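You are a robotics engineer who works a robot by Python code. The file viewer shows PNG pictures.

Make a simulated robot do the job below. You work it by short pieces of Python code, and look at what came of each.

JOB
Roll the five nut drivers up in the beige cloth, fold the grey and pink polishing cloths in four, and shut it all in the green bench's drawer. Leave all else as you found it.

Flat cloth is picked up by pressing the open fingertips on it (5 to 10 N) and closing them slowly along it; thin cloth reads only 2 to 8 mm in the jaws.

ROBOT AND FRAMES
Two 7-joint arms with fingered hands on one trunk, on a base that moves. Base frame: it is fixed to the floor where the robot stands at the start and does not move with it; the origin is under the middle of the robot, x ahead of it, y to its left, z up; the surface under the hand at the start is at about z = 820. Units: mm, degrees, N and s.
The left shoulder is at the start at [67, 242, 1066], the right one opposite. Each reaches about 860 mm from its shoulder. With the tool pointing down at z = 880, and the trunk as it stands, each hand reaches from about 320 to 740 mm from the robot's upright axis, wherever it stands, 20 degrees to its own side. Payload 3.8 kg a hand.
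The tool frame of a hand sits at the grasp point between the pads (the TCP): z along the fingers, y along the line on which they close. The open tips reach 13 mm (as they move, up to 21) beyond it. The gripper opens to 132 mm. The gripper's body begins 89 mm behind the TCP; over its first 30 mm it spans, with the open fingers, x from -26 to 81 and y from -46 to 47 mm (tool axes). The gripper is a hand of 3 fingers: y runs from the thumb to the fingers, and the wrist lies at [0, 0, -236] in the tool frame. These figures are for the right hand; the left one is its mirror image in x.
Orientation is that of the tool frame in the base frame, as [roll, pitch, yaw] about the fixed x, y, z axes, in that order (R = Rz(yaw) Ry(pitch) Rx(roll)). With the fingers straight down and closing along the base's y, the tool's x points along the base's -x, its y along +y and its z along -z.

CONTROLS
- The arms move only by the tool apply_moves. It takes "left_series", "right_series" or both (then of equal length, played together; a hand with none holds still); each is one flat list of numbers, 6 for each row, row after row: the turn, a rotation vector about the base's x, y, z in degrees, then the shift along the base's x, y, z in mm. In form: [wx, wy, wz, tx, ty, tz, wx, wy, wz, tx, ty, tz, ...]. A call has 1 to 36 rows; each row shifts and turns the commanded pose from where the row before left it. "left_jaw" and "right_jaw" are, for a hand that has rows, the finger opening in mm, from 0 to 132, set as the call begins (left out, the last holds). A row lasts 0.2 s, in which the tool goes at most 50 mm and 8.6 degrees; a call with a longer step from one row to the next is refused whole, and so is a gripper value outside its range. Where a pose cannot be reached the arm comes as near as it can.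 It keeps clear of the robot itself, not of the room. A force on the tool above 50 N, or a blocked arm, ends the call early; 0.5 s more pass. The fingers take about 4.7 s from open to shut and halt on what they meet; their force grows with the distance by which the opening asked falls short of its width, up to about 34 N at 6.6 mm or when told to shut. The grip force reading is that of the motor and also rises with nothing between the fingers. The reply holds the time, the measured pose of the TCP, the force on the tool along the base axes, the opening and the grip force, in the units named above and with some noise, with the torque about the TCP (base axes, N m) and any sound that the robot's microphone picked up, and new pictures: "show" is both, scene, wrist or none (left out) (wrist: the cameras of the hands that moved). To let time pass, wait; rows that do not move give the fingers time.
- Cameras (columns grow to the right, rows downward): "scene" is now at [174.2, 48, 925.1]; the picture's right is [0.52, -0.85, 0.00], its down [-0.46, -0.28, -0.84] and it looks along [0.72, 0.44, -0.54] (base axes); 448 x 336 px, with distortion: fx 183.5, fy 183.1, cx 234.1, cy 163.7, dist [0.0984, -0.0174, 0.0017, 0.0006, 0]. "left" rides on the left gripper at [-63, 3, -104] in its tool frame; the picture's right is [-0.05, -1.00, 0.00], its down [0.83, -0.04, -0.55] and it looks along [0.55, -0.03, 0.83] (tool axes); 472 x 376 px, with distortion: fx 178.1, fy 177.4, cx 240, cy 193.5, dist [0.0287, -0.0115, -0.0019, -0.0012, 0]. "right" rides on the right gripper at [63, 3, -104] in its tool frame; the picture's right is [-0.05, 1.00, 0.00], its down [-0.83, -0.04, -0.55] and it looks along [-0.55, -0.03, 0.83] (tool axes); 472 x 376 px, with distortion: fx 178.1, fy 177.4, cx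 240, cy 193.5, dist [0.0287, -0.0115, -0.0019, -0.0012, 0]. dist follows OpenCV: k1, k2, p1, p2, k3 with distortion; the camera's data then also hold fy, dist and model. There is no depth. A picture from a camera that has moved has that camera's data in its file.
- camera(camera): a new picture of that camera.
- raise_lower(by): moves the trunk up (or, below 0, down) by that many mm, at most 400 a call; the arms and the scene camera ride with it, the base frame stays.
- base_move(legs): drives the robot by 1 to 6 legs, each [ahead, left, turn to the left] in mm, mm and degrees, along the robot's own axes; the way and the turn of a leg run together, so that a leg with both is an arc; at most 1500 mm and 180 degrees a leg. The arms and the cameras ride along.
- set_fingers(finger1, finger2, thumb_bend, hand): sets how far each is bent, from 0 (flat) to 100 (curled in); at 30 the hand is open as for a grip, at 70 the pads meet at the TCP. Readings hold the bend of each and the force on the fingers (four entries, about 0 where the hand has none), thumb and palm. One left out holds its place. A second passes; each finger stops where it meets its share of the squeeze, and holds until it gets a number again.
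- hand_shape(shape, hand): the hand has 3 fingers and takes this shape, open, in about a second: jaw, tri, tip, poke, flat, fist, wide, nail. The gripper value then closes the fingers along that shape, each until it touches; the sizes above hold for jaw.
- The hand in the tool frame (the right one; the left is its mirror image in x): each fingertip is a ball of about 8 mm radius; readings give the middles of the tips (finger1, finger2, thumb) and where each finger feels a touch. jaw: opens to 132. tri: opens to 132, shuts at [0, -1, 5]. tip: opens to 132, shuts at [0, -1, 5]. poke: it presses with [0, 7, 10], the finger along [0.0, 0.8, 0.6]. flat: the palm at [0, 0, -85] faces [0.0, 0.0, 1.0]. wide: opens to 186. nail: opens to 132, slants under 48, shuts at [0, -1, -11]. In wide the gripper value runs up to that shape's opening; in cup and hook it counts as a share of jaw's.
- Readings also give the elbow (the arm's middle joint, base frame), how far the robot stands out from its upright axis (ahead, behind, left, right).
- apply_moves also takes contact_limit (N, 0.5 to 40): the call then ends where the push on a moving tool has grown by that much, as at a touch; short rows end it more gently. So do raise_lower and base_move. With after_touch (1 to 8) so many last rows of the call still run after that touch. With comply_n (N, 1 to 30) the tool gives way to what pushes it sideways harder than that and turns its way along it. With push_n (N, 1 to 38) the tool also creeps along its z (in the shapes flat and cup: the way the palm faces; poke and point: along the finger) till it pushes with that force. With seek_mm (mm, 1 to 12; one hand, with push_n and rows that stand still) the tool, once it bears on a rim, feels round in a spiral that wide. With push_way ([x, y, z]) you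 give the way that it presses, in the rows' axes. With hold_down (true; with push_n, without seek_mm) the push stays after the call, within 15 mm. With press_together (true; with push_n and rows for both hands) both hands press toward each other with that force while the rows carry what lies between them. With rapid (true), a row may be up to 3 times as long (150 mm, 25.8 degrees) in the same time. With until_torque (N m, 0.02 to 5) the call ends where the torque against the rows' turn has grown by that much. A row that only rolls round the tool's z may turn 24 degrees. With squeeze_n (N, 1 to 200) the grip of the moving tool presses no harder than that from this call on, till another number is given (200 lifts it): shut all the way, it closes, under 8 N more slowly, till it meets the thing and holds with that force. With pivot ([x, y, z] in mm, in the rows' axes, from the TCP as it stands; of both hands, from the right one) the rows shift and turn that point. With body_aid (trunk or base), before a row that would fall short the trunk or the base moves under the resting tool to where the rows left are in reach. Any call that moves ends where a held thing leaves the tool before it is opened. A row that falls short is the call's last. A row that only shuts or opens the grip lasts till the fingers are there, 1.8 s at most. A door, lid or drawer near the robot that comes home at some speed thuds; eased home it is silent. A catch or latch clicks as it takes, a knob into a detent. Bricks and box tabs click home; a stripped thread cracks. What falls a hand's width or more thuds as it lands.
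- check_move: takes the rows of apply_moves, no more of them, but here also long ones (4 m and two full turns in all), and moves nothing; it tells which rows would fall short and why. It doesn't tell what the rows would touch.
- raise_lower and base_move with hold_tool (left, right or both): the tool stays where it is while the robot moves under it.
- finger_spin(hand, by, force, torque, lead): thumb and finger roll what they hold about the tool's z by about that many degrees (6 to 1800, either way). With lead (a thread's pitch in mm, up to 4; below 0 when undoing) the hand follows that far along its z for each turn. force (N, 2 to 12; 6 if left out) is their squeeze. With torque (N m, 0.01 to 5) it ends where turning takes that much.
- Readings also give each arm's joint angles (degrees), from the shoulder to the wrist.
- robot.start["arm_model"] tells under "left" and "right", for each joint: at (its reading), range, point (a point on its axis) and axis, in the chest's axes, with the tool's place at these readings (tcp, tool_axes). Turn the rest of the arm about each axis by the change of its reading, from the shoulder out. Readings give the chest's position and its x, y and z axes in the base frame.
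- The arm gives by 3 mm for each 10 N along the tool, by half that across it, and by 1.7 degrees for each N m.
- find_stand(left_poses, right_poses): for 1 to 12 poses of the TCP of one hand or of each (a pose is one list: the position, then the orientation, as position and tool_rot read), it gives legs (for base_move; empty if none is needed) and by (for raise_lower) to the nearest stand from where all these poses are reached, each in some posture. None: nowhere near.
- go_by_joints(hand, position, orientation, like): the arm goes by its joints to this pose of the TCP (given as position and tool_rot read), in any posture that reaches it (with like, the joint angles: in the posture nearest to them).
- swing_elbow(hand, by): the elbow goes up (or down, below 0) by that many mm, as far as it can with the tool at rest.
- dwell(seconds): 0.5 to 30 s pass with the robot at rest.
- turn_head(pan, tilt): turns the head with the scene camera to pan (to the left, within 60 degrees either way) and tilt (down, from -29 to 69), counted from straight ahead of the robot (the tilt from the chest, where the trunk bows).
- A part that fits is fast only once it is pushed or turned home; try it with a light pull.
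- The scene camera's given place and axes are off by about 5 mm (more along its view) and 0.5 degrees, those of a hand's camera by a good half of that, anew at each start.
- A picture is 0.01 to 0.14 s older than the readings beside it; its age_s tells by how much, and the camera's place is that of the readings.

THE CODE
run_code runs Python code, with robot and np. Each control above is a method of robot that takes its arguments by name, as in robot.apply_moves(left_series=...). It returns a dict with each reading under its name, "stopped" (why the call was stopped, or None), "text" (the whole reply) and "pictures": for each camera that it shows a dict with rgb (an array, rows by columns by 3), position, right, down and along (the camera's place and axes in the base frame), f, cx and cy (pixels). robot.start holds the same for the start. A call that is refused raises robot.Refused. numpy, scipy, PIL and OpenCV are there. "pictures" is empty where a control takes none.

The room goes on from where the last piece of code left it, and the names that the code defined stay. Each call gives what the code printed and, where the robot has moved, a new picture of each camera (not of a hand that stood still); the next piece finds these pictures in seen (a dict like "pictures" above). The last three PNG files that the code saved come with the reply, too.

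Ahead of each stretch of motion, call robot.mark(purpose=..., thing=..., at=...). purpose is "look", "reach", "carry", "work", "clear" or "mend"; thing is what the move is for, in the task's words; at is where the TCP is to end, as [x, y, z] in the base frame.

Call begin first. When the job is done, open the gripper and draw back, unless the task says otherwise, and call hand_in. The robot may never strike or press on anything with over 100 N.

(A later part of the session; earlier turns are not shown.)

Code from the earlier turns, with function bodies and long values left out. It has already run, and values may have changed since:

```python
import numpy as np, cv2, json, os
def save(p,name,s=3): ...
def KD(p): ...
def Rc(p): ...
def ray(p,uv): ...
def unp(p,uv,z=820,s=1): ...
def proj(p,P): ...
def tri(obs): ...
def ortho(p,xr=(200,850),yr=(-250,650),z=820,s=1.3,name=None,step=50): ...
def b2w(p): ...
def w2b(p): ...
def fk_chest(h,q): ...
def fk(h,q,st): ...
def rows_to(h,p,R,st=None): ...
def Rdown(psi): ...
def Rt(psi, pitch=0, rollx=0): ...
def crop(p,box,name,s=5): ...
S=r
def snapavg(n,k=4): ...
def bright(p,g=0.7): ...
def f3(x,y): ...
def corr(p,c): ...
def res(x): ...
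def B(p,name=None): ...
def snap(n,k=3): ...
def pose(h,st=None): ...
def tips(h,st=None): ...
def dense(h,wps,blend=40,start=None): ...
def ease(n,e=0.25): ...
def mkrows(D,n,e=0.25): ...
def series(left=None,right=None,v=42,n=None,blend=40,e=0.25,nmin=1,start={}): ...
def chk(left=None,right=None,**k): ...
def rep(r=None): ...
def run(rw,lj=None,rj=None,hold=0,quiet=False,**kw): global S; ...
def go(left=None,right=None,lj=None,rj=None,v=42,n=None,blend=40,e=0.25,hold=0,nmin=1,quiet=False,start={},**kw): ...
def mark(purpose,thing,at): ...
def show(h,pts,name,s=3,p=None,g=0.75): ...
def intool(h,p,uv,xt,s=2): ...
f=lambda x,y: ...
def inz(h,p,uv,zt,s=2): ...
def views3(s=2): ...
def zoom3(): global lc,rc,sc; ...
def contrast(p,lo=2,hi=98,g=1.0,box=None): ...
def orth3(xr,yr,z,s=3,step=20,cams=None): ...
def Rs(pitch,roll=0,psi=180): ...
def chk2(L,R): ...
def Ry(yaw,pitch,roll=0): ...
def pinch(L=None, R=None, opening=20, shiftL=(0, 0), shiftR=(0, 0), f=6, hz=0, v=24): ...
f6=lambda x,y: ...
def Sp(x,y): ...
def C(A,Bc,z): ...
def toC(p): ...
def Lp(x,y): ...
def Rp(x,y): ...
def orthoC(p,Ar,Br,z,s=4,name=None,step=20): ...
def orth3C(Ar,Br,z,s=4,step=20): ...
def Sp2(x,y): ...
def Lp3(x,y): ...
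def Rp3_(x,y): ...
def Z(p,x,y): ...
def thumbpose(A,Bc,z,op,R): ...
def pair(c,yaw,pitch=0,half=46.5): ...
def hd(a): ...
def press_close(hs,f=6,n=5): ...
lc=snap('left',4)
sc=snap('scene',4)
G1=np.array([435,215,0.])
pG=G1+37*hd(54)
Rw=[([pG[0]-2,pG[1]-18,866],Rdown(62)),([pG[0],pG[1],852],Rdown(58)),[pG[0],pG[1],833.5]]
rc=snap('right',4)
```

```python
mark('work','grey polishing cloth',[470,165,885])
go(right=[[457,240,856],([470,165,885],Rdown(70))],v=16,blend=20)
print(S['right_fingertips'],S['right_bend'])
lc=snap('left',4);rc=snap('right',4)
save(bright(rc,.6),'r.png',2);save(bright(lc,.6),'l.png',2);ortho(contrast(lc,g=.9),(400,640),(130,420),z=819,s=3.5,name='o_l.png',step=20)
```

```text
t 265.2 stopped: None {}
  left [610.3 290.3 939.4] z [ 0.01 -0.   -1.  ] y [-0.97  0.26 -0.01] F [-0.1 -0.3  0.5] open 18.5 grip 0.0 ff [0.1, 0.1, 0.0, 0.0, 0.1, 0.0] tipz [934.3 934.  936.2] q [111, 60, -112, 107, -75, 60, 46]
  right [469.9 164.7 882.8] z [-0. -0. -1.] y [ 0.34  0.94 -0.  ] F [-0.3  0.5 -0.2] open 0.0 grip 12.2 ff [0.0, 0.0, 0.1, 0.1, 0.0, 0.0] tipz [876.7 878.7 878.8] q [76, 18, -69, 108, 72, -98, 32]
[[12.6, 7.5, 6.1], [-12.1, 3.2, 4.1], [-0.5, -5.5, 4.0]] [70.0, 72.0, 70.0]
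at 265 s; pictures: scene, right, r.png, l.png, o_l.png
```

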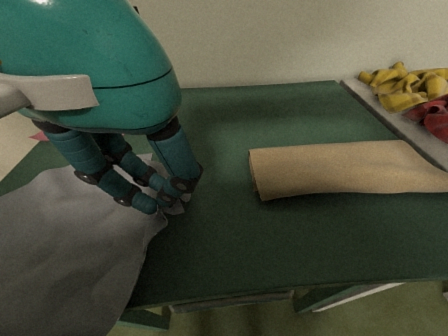

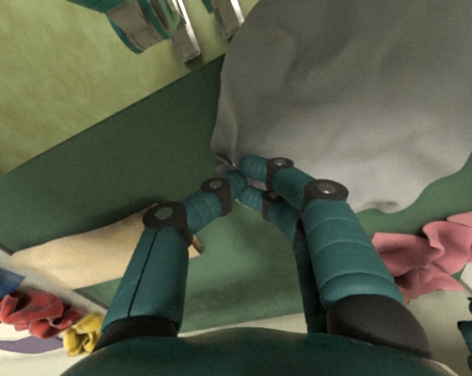

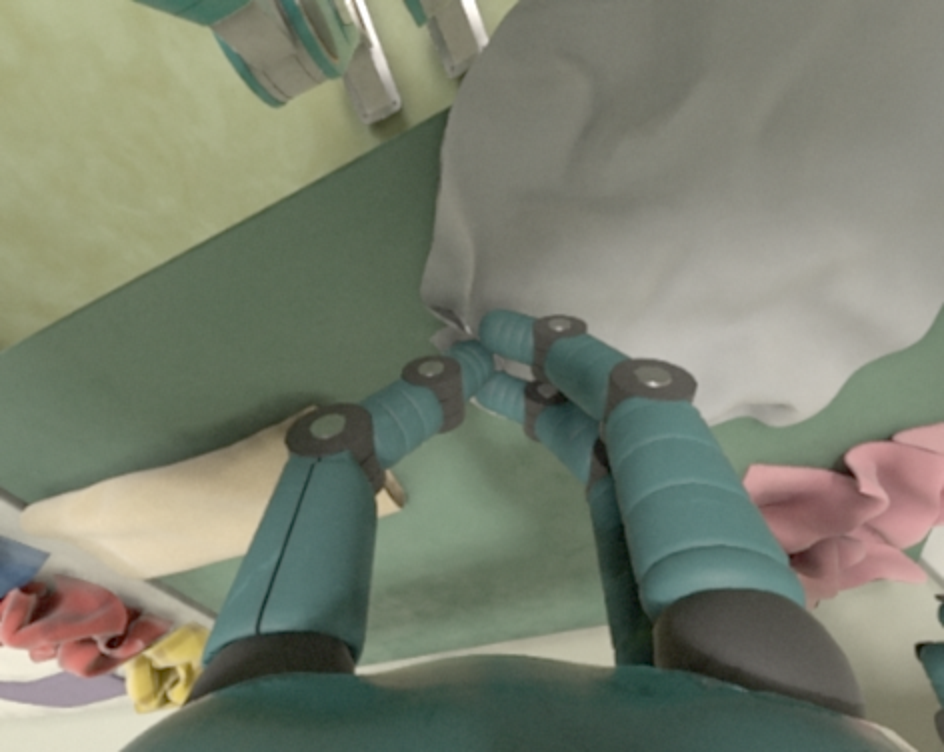

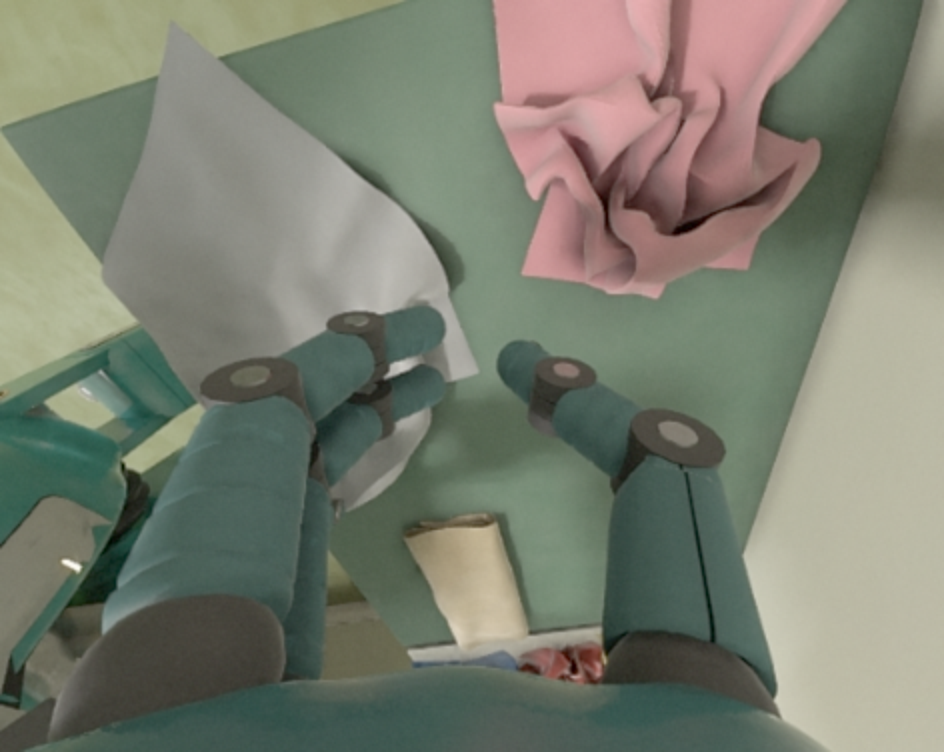

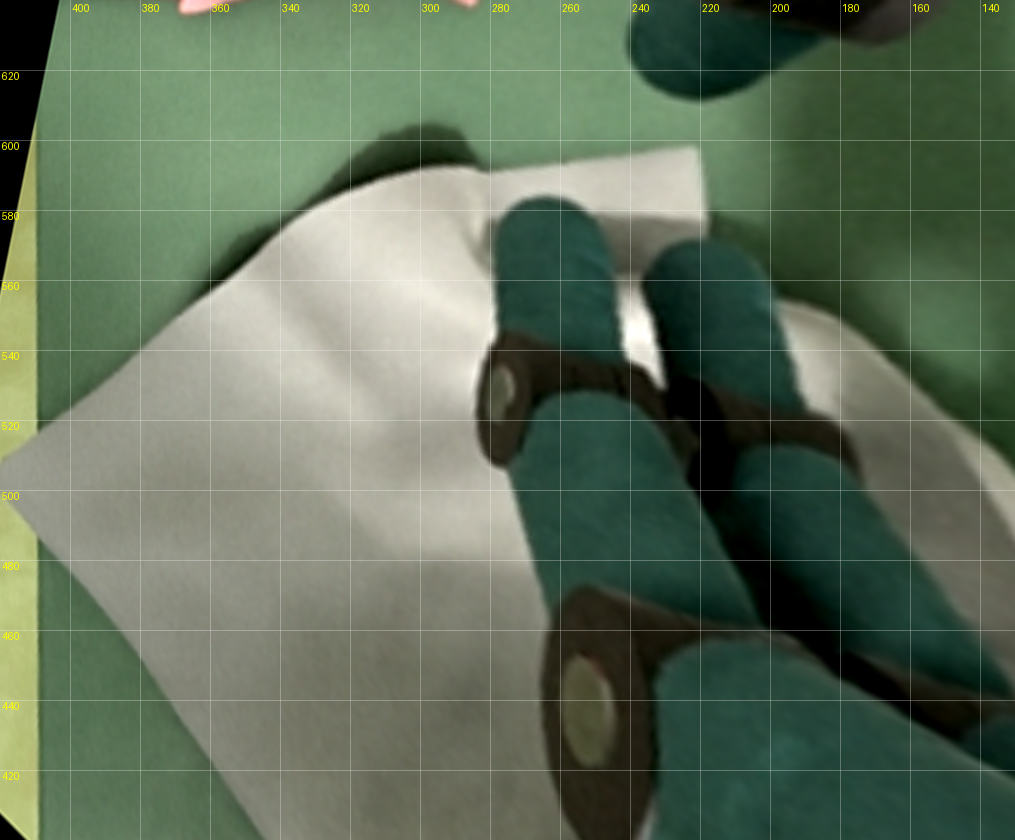

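```python
G2=np.array([598,221,0.]);pL=G2+36*hd(128)
mark('reach','grey polishing cloth',[pL[0],pL[1],834])
Lw=[([pL[0]+6,pL[1]+4,885],Rdown(132)),([pL[0]+3,pL[1],868],Rdown(126))]
print(chk(Lw,None,v=24,blend=15))
go(left=Lw,lj=32,v=24,blend=15)
lc=snap('left',4);rc=snap('right',4)
save(bright(rc,.6),'r.png',2);save(bright(lc,.6),'l.png',2);ortho(contrast(lc,g=.9),(480,640),(170,340),z=819,s=5,name='o_l.png',step=20)
```

```text
every row is in reach
t 268.5 stopped: None {}
  left [580.  249.5 869. ] z [ 0.01 -0.   -1.  ] y [-0.59  0.81 -0.01] F [-0.1 -0.1  0.6] open 31.9 grip 0.0 ff [0.0, 0.0, 0.1, 0.0, 0.1, 0.0] tipz [864.1 863.8 865.3] q [105, 52, -112, 110, -85, 54, 21]
  right [470.  164.8 882.6] z [-0. -0. -1.] y [ 0.34  0.94 -0.01] F [-0.1  0.3 -0.3] open 0.0 grip 11.8 ff [0.1, 0.0, 0.1, 0.0, 0.0, 0.0] tipz [876.5 878.5 878.6] q [76, 18, -69, 108, 72, -98, 32]
at 269 s; pictures: scene, left, r.png, l.png, o_l.png
```

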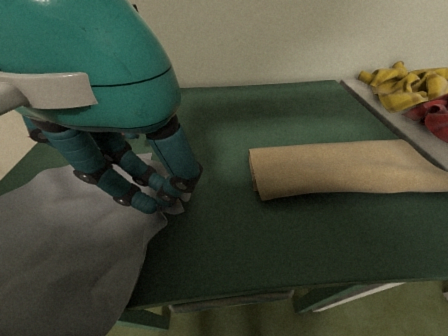

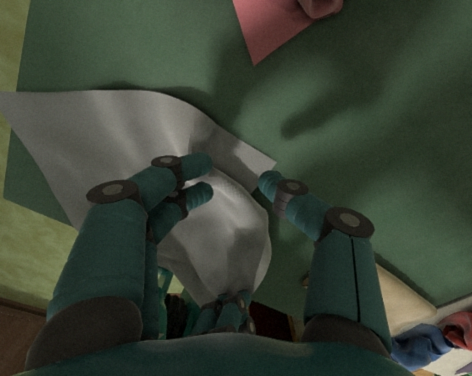

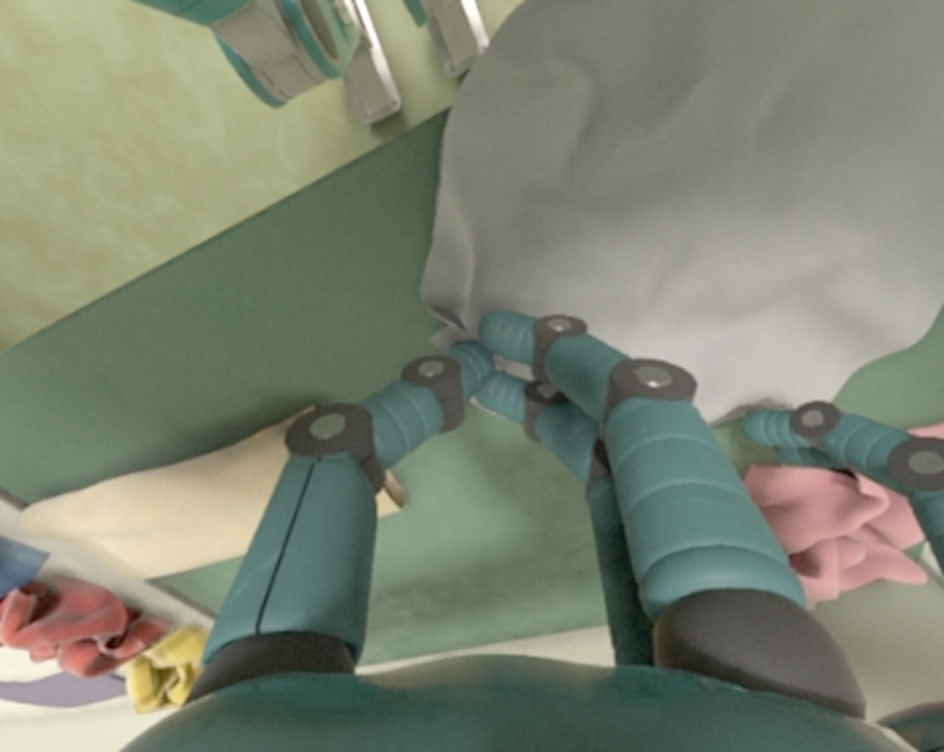

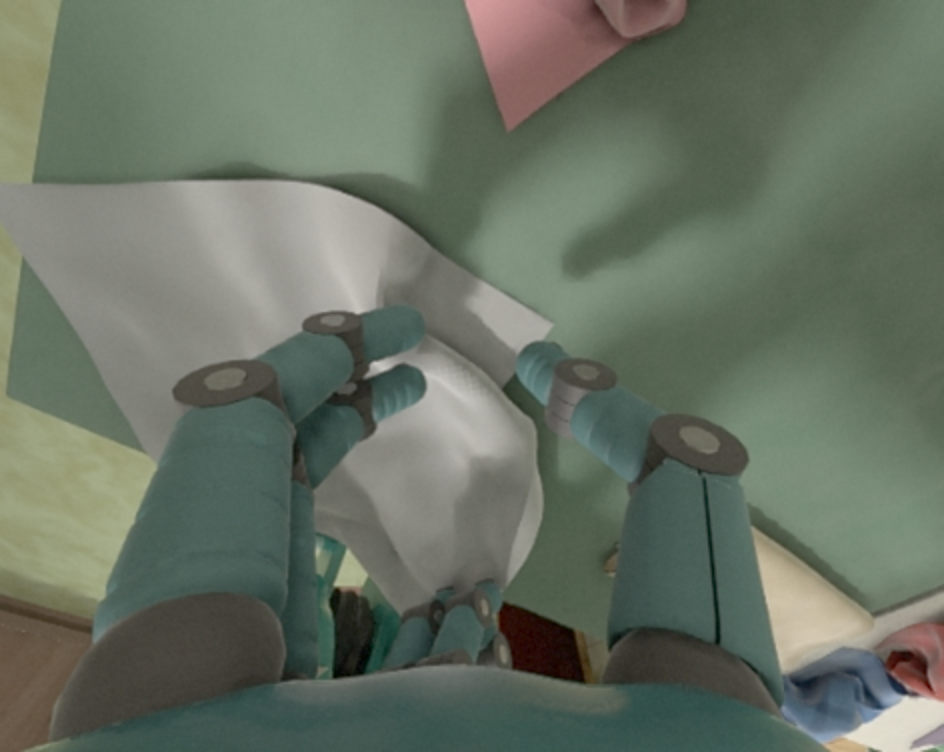

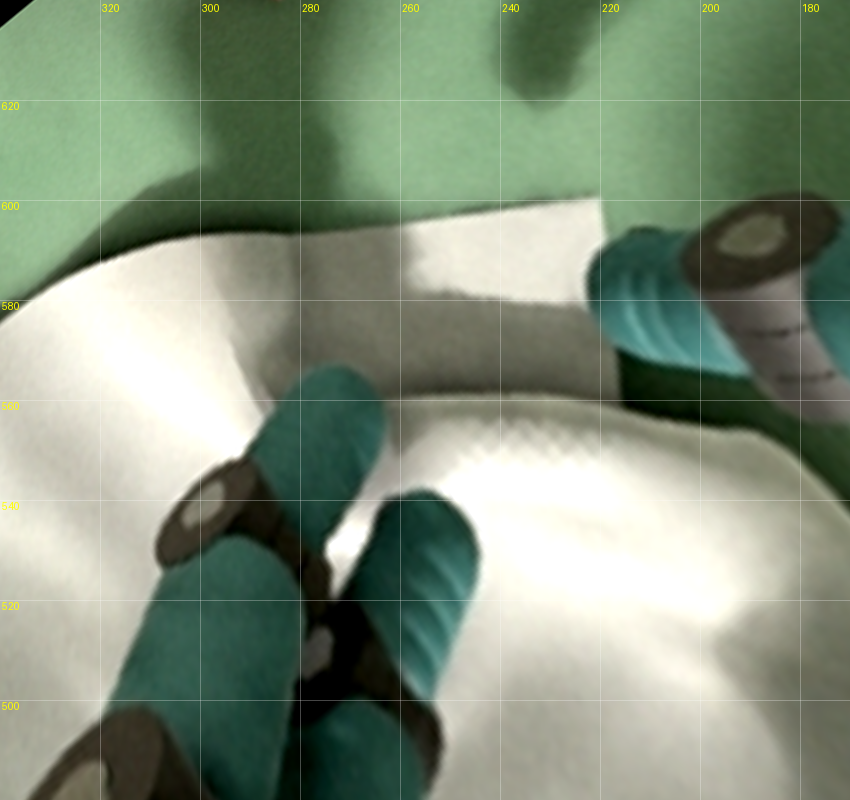

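```python
Lw=[([587,257,852],Rdown(102)),([585,257,835.5],Rdown(100))]
print(chk(Lw,None,v=20,blend=12))
mark('work','grey polishing cloth',[585,257,834])
go(left=Lw,v=20,blend=12,quiet=True)
run({'left':np.zeros((3,6))},push_n=6)
lc=snap('left',4);crop(bright(lc,.6),(150,100,340,260),'l0.png',4)
run({'left':np.zeros((8,6))},lj=0,push_n=6,squeeze_n=12)
print(S['left_fingertips'],S['left_bend'])
lc=snap('left',4);crop(bright(lc,.6),(150,100,340,260),'l.png',4)
```

```text
every row is in reach
t 271.5 stopped: None {}
  left [585.1 257.7 833. ] z [ 0.  0. -1.] y [-0.17  0.98  0.  ] F [-1.8  0.6  7.6] open 32.5 grip 0.1 ff [0.0, 0.1, 0.1, 0.0, 0.1, 0.0] tipz [828.3 828.  828.5] q [100, 50, -112, 107, -89, 53, -6]
  right [469.6 164.8 882.8] z [ 0. -0. -1.] y [ 0.34  0.94 -0.  ] F [-0.1  0.2 -0.4] open 0.0 grip 12.3 ff [0.0, 0.0, 0.0, 0.0, 0.0, 0.1] tipz [876.7 878.7 878.8] q [76, 18, -69, 108, 72, -98, 32]
t 275.3 stopped: None {}
  left [585.4 256.9 834.3] z [ 0.  0. -1.] y [-0.18  0.98  0.  ] F [-0.8  0.1  4.8] open 0.0 grip 11.5 ff [0.0, 0.0, 0.0, 0.0, 0.0, 0.0] tipz [828.4 830.2 830.6] q [100, 50, -112, 107, -89, 53, -6]
  right [469.7 164.8 882.7] z [-0. -0. -1.] y [ 0.34  0.94 -0.01] F [ 0.   0.4 -0.1] open 0.0 grip 11.5 ff [0.0, 0.0, 0.0, 0.0, 0.0, 0.0] tipz [876.6 878.6 878.7] q [76, 18, -69, 108, 72, -98, 32]
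[[-11.6, 4.9, 5.9], [12.6, -0.1, 4.1], [0.0, -7.1, 3.7]] [71.0, 73.0, 70.0]
at 275 s; pictures: scene, left, l0.png, l.png
```

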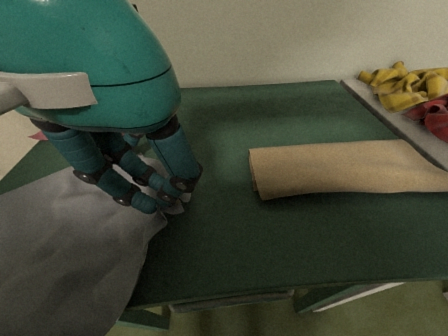

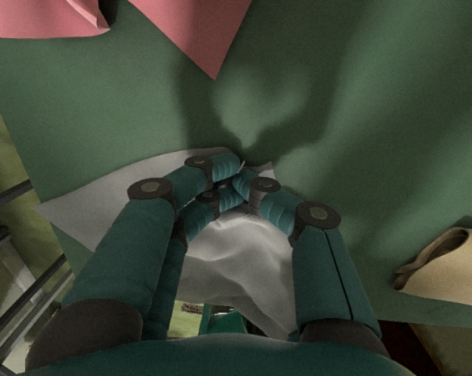

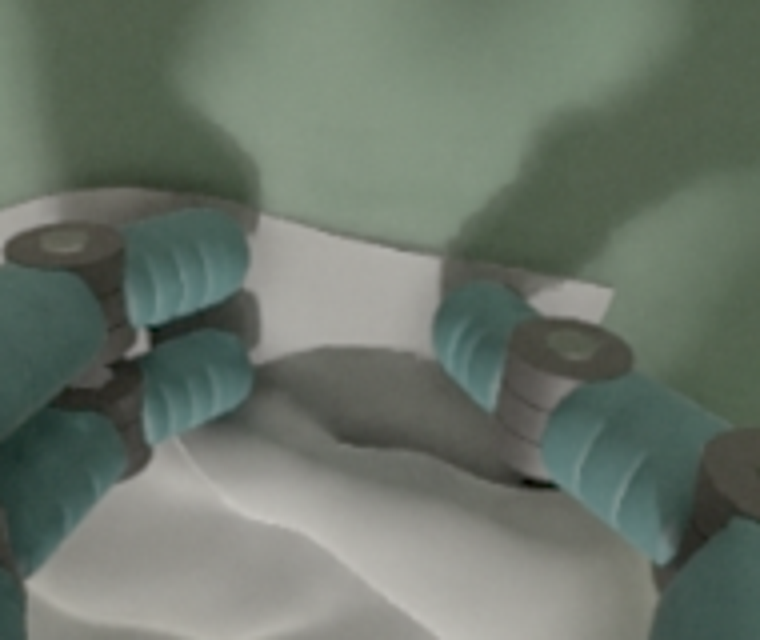

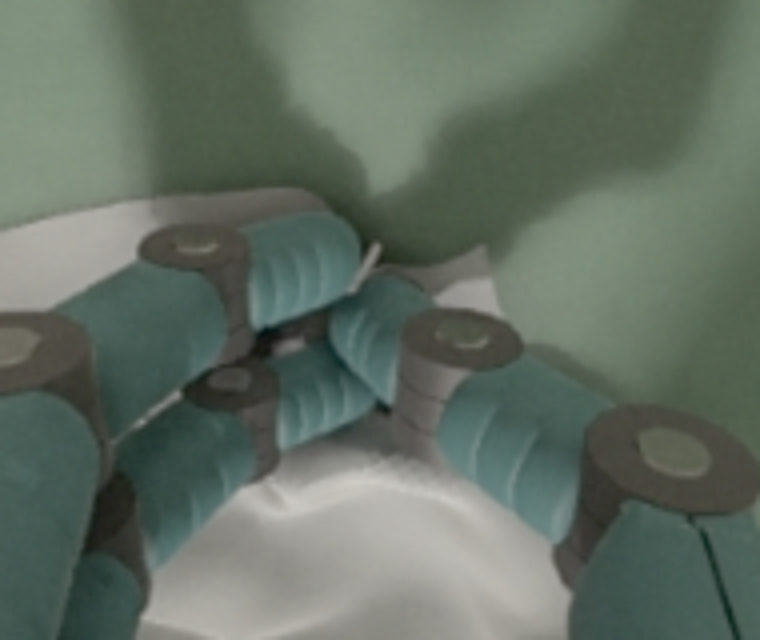

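```python
Lw=[([588,262,890],Rdown(108)),([600,295,985],Rt(150,5)),([612,315,1075],Rt(185,12))]
Rw=[([478,160,915],Rdown(78)),([535,140,990],Rt(112,5)),([612,130,1075],Rt(148,12))]
print(chk(Lw,Rw,v=24,blend=40))
mark('work','grey polishing cloth',[612,130,1075])
go(left=Lw,right=Rw,v=24,blend=40)
print(S['left_fingertips'],S['right_fingertips'])
lc=snap('left',4);rc=snap('right',4);sc=snap('scene',4)
save(bright(rc,.6),'r.png',2);save(bright(lc,.6),'l.png',2);save(bright(sc,.6),'s.png',3)
```

```text
every row is in reach
t 281.0 stopped: None {}
  left [ 610.2  315.8 1072.1] z [ 0.21 -0.01 -0.98] y [-0.97 -0.08 -0.21] F [-0.2 -1.5  0.3] open 0.0 grip 12.3 ff [0.0, 0.0, 0.1, 0.0, 0.1, 0.0] tipz [1065.  1070.3 1069.4] q [127, 74, -109, 116, -74, 68, 66]
  right [ 612.3  129.8 1074.1] z [ 0.21  0.   -0.98] y [-0.83  0.53 -0.17] F [-0.1  1.8 -0.4] open 0.0 grip 11.7 ff [0.0, 0.1, 0.1, 0.0, 0.0, 0.0] tipz [1065.5 1070.1 1071. ] q [101, 32, -64, 96, 88, -98, -63]
[[-11.6, 4.9, 5.9], [12.3, -1.7, 2.5], [-0.2, -5.8, 4.0]] [[12.2, 5.2, 6.5], [-12.0, 4.0, 4.8], [-0.4, -4.6, 4.0]]
at 282 s; pictures: scene, right, left, r.png, l.png, s.png
```

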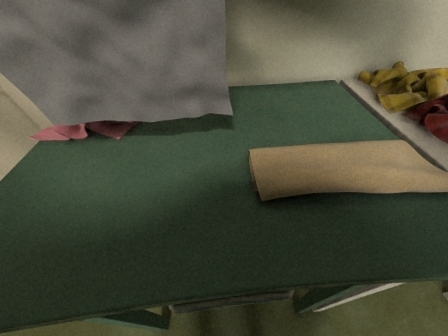

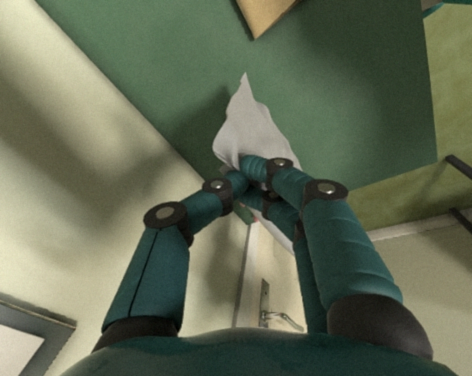

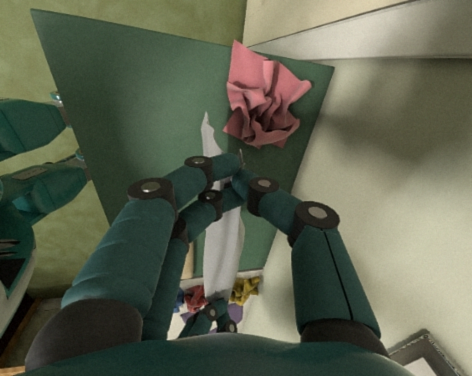

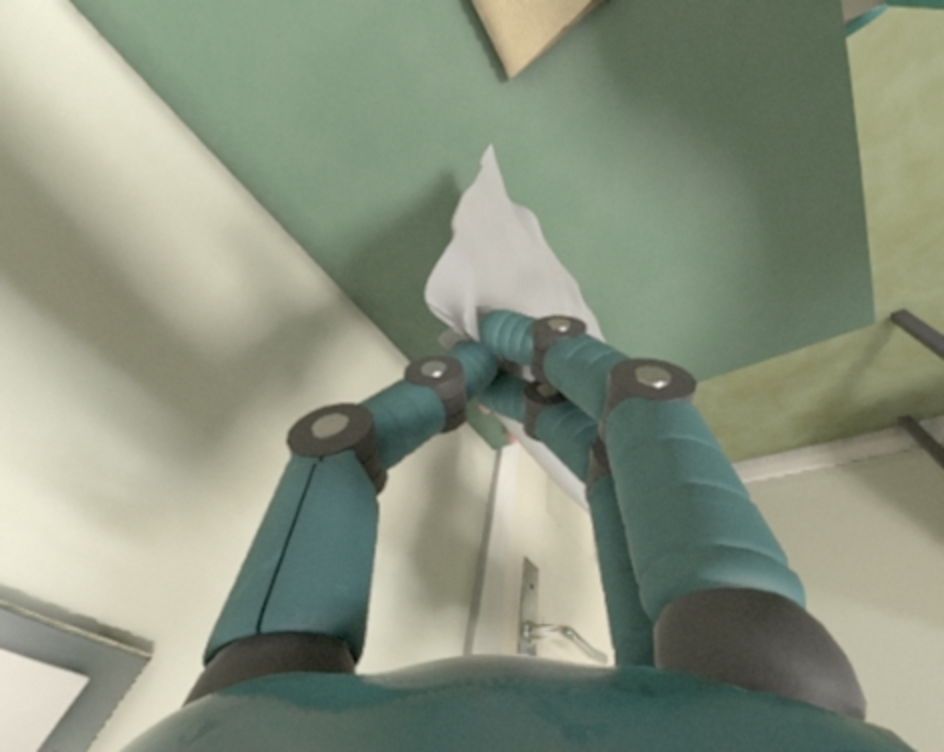

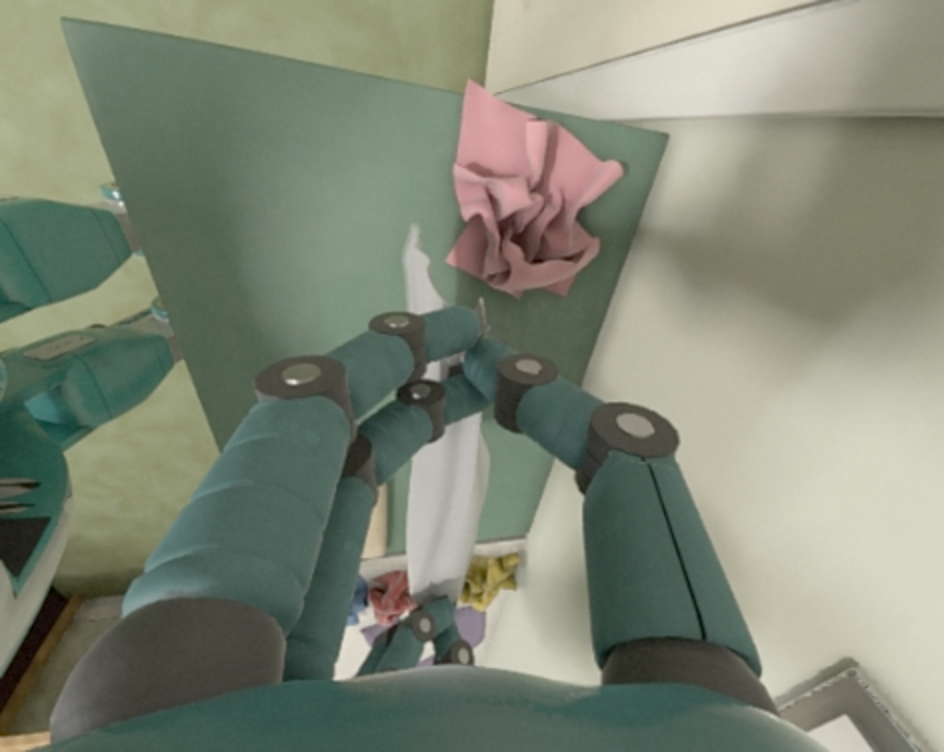

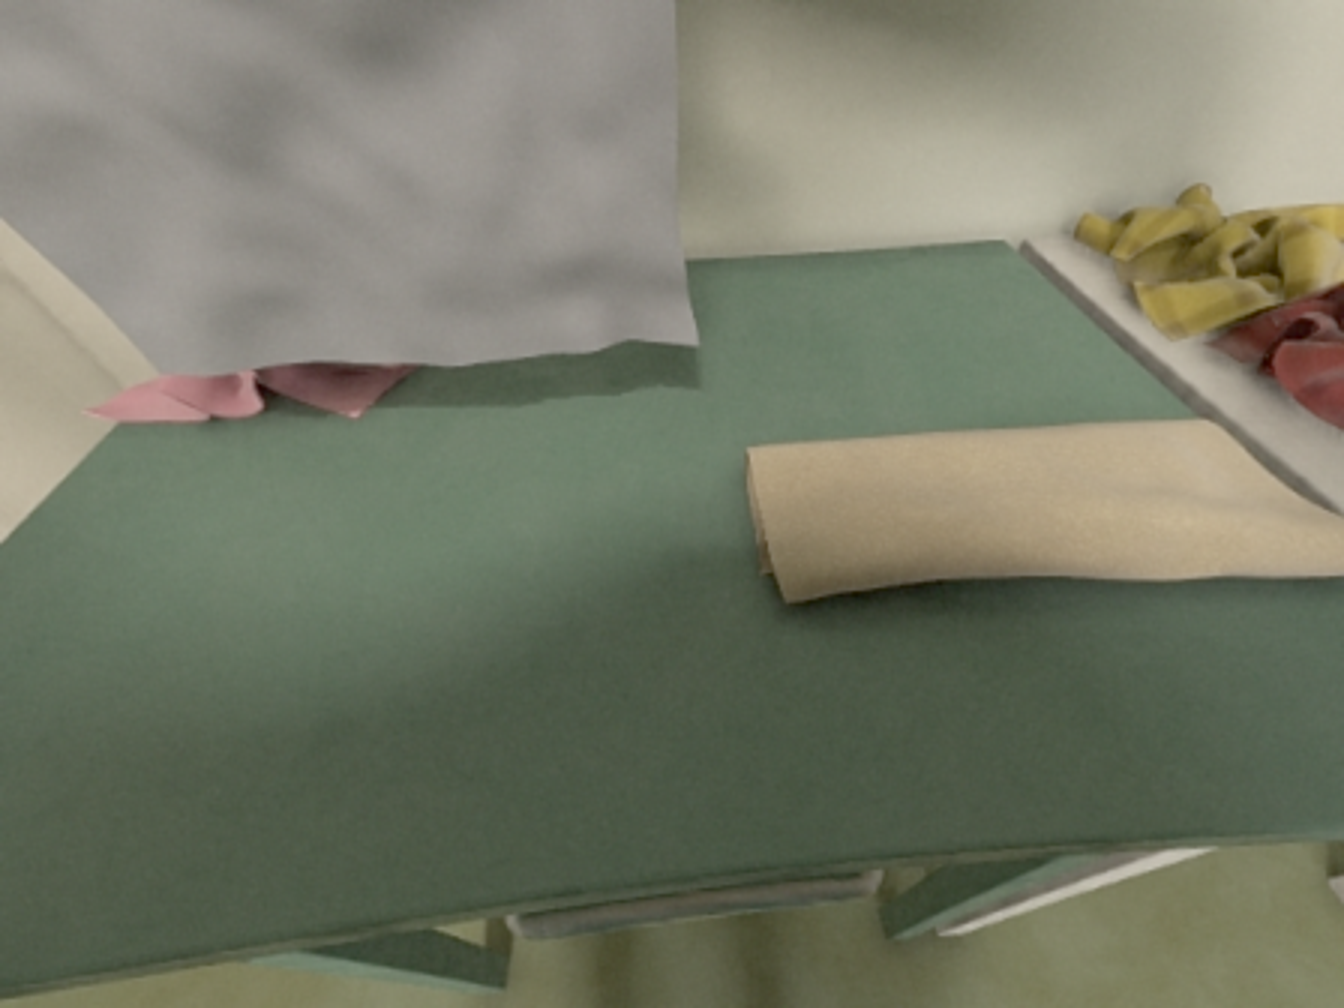

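```python
BR,e1=tri([(sc,(698,346),3),(rc,(490,145),2)]);BL,e2=tri([(sc,(163,374),3),(lc,(415,225),2)])
print(BR.round(1),np.round(e1,1),BL.round(1),np.round(e2,1),np.linalg.norm(BR-BL))
crop(bright(rc,.6),(190,120,320,260),'r.png',6);crop(bright(lc,.6),(170,100,300,330),'l.png',5)
for h in('left','right'): print(tips(h).round(1))
```

```text
[611.9  80.5 877.3] [0.3 0.3] [603.7 324.6 877.3] [1.2 1.2] 244.21773039489744
[[ 605.8  326.9 1065. ]
 [ 613.4  303.7 1070.3]
 [ 616.7  316.5 1069.4]]
[[ 603.   122.2 1065.5]
 [ 616.2  142.1 1070.1]
 [ 617.2  127.7 1071. ]]
at 282 s; pictures: r.png, l.png
```

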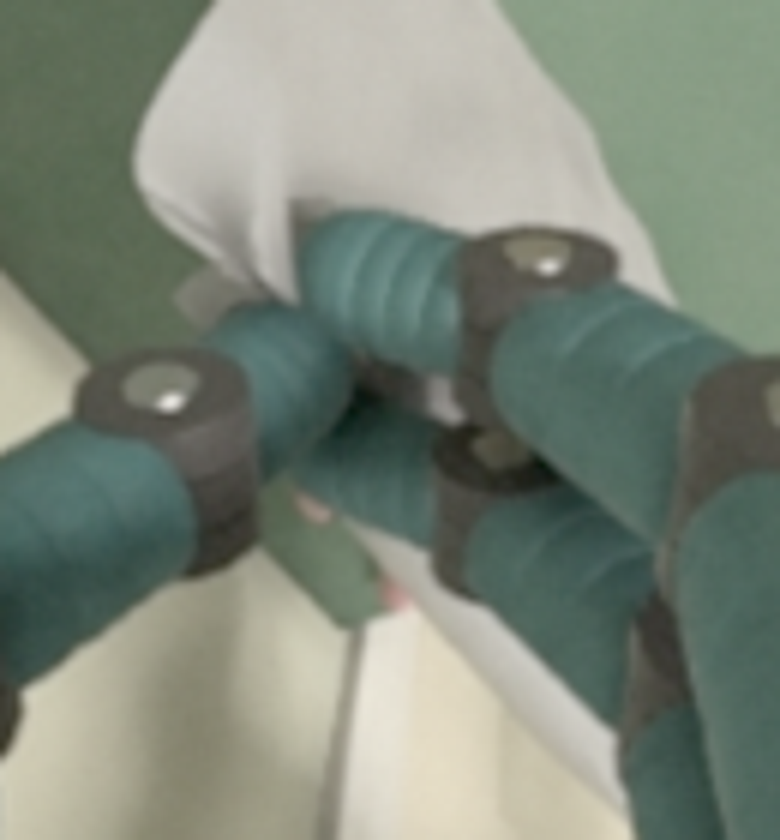

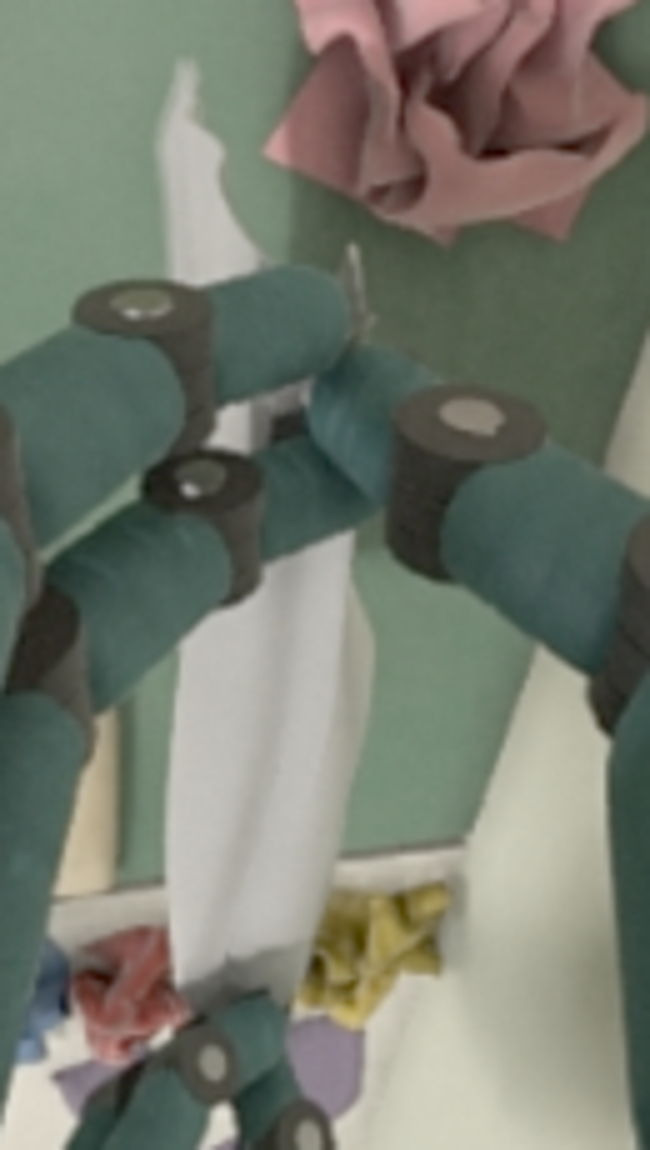

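```python
vl,vr=338,156
def W(u,z,p,dl=0,dr=0): return ([u+dl,vl,z+1],Rt(185,p)),([u+dr,vr,z],Rt(148,p))
P=[W(622,1032,10,4,-2),W(565,968,6,2,-1),W(508,908,2),W(503,890,0),W(528,870,0),W(560,858,0)]
Lw=[p[0] for p in P];Rw=[p[1] for p in P]
print(chk(Lw,Rw,v=18,blend=15))
mark('work','grey polishing cloth',Rw[-1][0])
go(left=Lw,right=Rw,v=18,blend=15)
lc=snap('left',4);rc=snap('right',4);sc=snap('scene',4)
orth3((460,680),(70,390),820,3,20)
```

```text
every row is in reach
t 286.8 stopped: None {}
  left [561.2 337.8 858.7] z [ 0.  0. -1.] y [-1.   -0.09 -0.  ] F [-0.3 -0.2  0.5] open 0.0 grip 12.3 ff [0.0, 0.0, 0.0, 0.0, 0.0, 0.1] tipz [852.8 856.2 854.7] q [104, 64, -119, 116, -88, 51, 72]
  right [559.6 156.2 858.2] z [ 0.   -0.01 -1.  ] y [-0.85  0.53 -0.01] F [-0.4  0.4  0. ] open 0.0 grip 12.4 ff [0.1, 0.0, 0.1, 0.0, 0.0, 0.1] tipz [851.8 853.3 854.2] q [83, 21, -78, 92, 78, -85, -62]
at 287 s; pictures: scene, right, left, o_l.png, o_r.png, o_s.png
```

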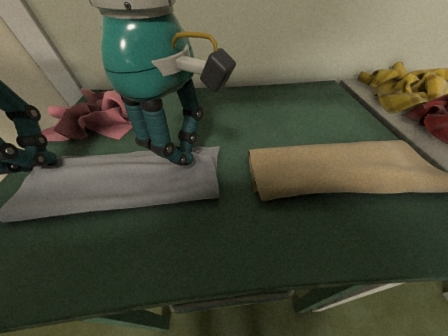

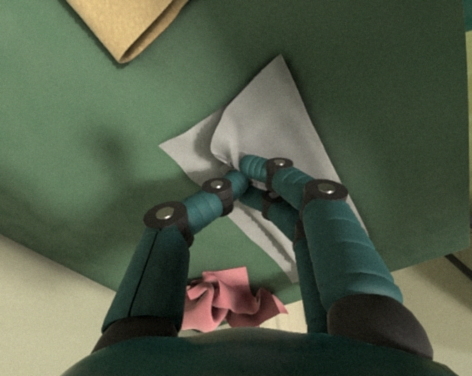

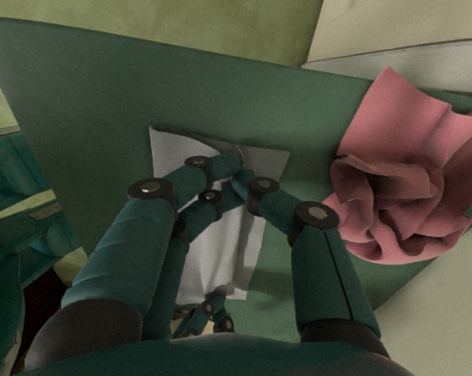

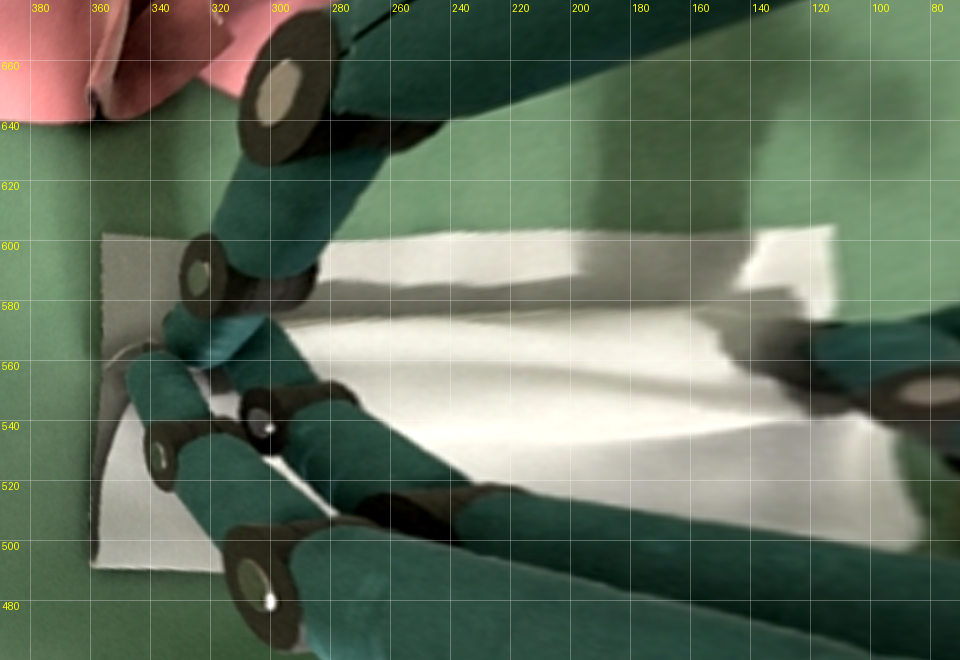

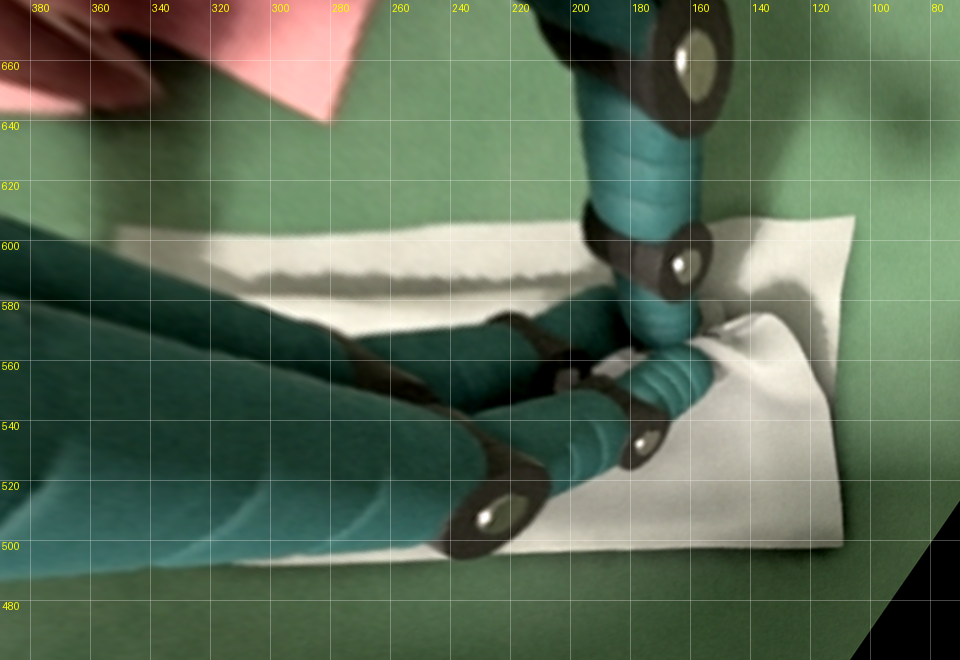

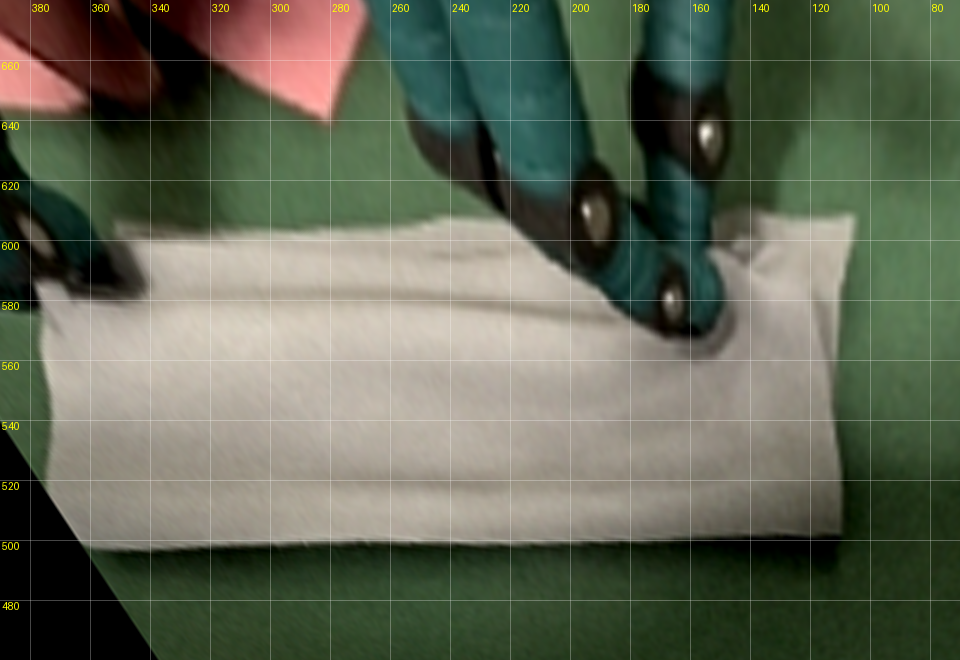

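```python
def unpinch(hs,op=34,f=2,n=6):
    run({h:np.zeros((3,6)) for h in hs},push_n=f,quiet=True)
    rw={}
    for h in hs:
        y=pose(h)[1][:,1].copy(); y[2]=0; y/=np.linalg.norm(y)
        rw[h]=np.tile(np.r_[0,0,0,b2w(-y*(op+6)/2/n)],(n,1))
    run(rw,lj=op if 'left' in hs else None,rj=op if 'right' in hs else None,push_n=f,hold=1)
mark('work','grey polishing cloth',[560,154,834])
go(left=[[552,338,837]],right=[[559,155,836]],v=10,quiet=True)
unpinch(['left','right'])
lc=snap('left',4);rc=snap('right',4);sc=snap('scene',4)
orth3((460,680),(70,390),821,3,20)
```

```text
t 290.7 stopped: None {}
  left [572.  339.6 836.5] z [ 0.  0. -1.] y [-1.   -0.09 -0.  ] F [0.  0.1 0.6] open 34.6 grip 0.0 ff [0.1, 0.0, 0.0, 0.2, 0.1, 0.1] tipz [831.7 830.8 833.4] q [101, 62, -119, 112, -89, 49, 70]
  right [575.7 144.4 834.6] z [ 0.   -0.01 -1.  ] y [-0.85  0.53 -0.01] F [-0.   0.2 -0.1] open 34.5 grip 0.0 ff [0.1, 0.1, 0.0, 0.0, 0.0, 0.0] tipz [829.5 829.  830.3] q [81, 22, -79, 88, 76, -83, -65]
at 292 s; pictures: scene, right, left, o_l.png, o_r.png, o_s.png
```

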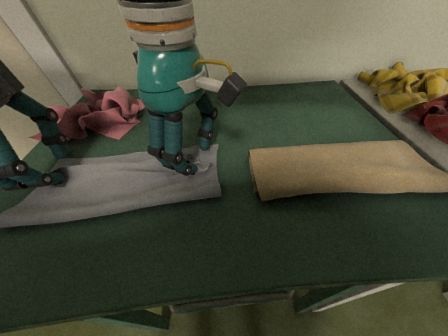

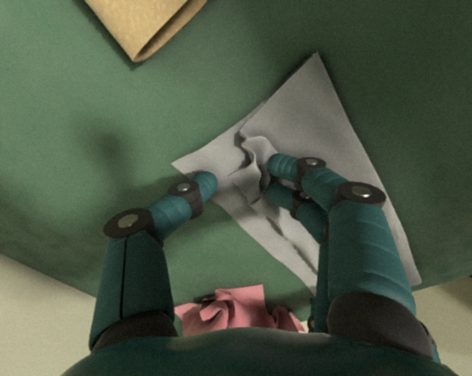

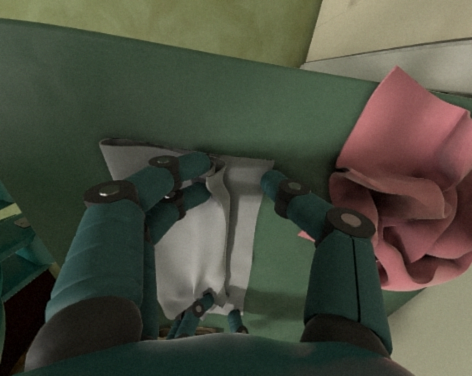

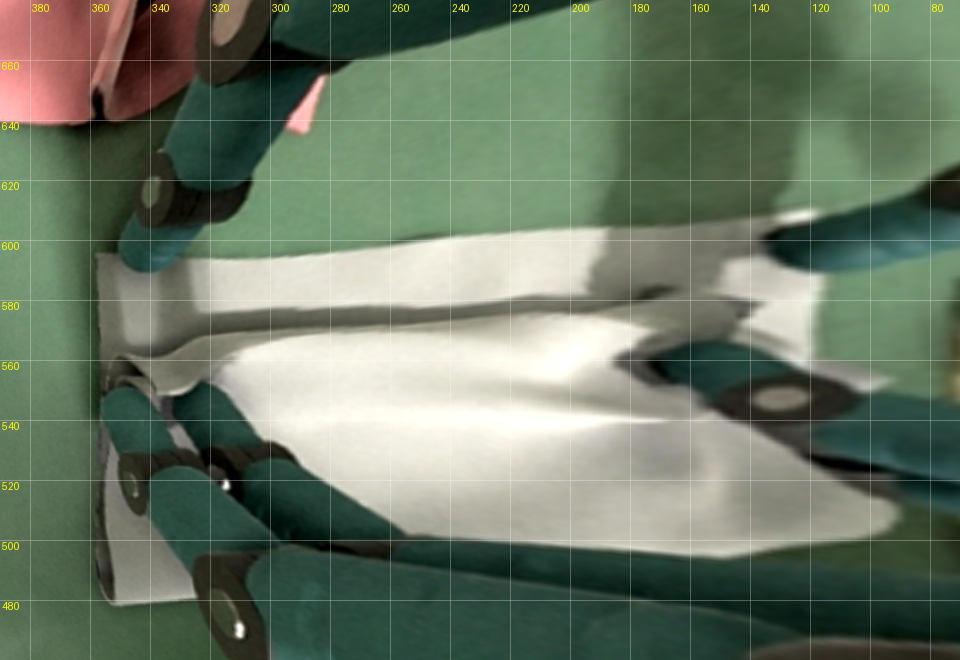

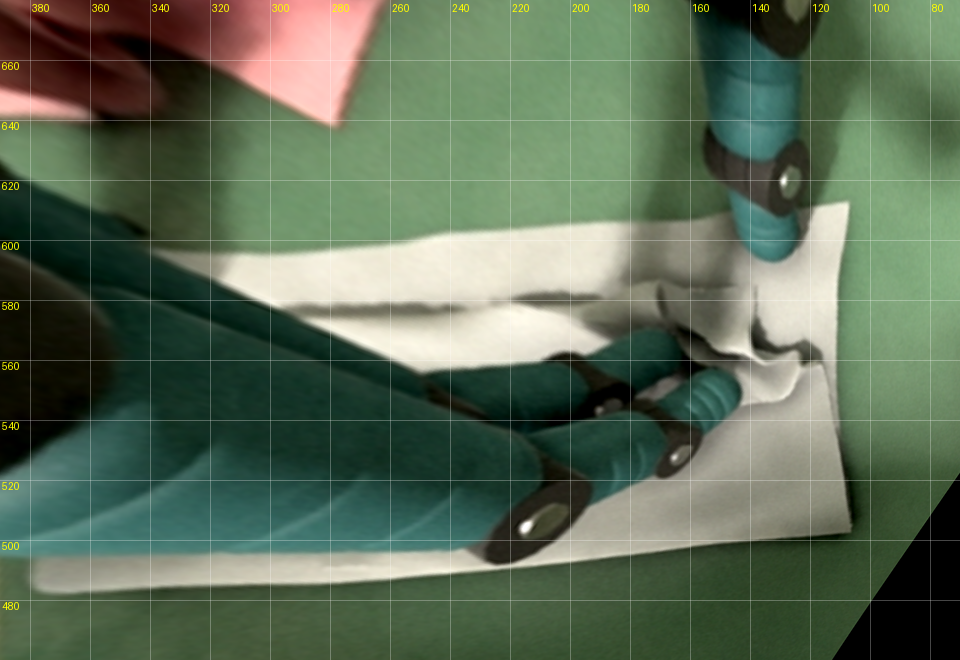

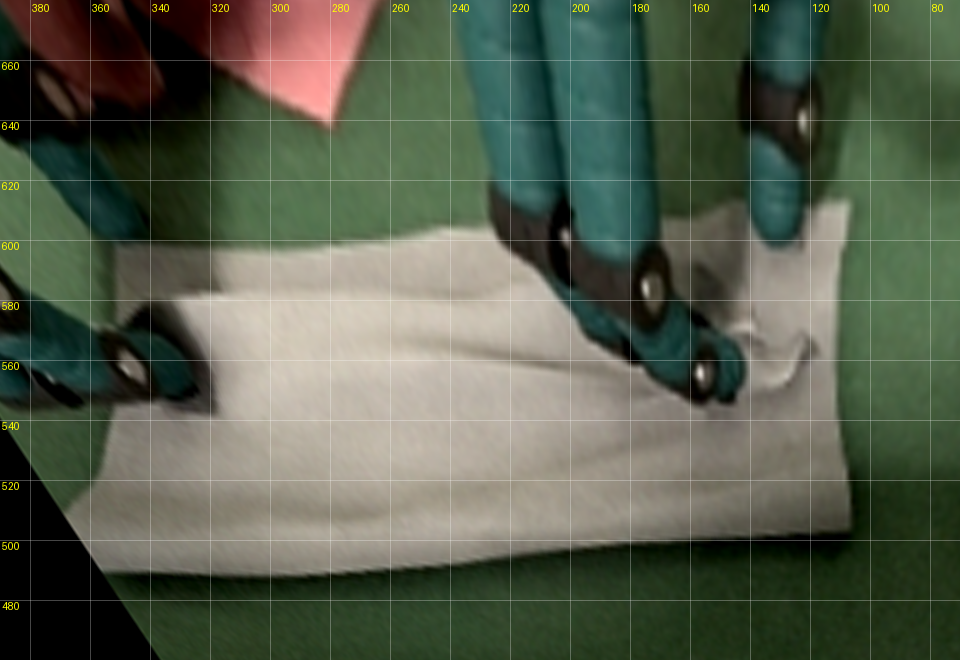

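```python
mark('clear','grey polishing cloth',[585,140,885])
go(left=[[572,340,850],([582,335,885],Rdown(182))],right=[[576,144,848],([585,140,884],Rdown(170))],v=18,blend=10)
lc=snap('left',5);rc=snap('right',5);sc=snap('scene',5)
crop(bright(lc,.7),(130,70,340,300),'l.png',5);crop(bright(rc,.7),(130,70,340,300),'r.png',5);ortho(contrast(sc,g=.9),(460,660),(70,390),z=821,s=3.5,name='o_s.png',step=20)
```

```text
t 294.6 stopped: None {}
  left [581.1 335.  885.3] z [-0. -0. -1.] y [-1.   -0.03  0.  ] F [-0.4  0.2  0.5] open 34.6 grip 0.1 ff [0.0, 0.0, 0.0, 0.0, 0.0, 0.1] tipz [880.6 879.7 882.1] q [105, 65, -116, 113, -83, 55, 63]
  right [585.  140.1 883.6] z [-0. -0. -1.] y [-0.98  0.18  0.  ] F [-0.   0.2 -0.3] open 34.5 grip 0.1 ff [0.0, 0.1, 0.0, 0.0, 0.0, 0.1] tipz [878.7 878.2 879.2] q [85, 25, -76, 90, 81, -86, -87]
at 295 s; pictures: scene, right, left, l.png, r.png, o_s.png
```

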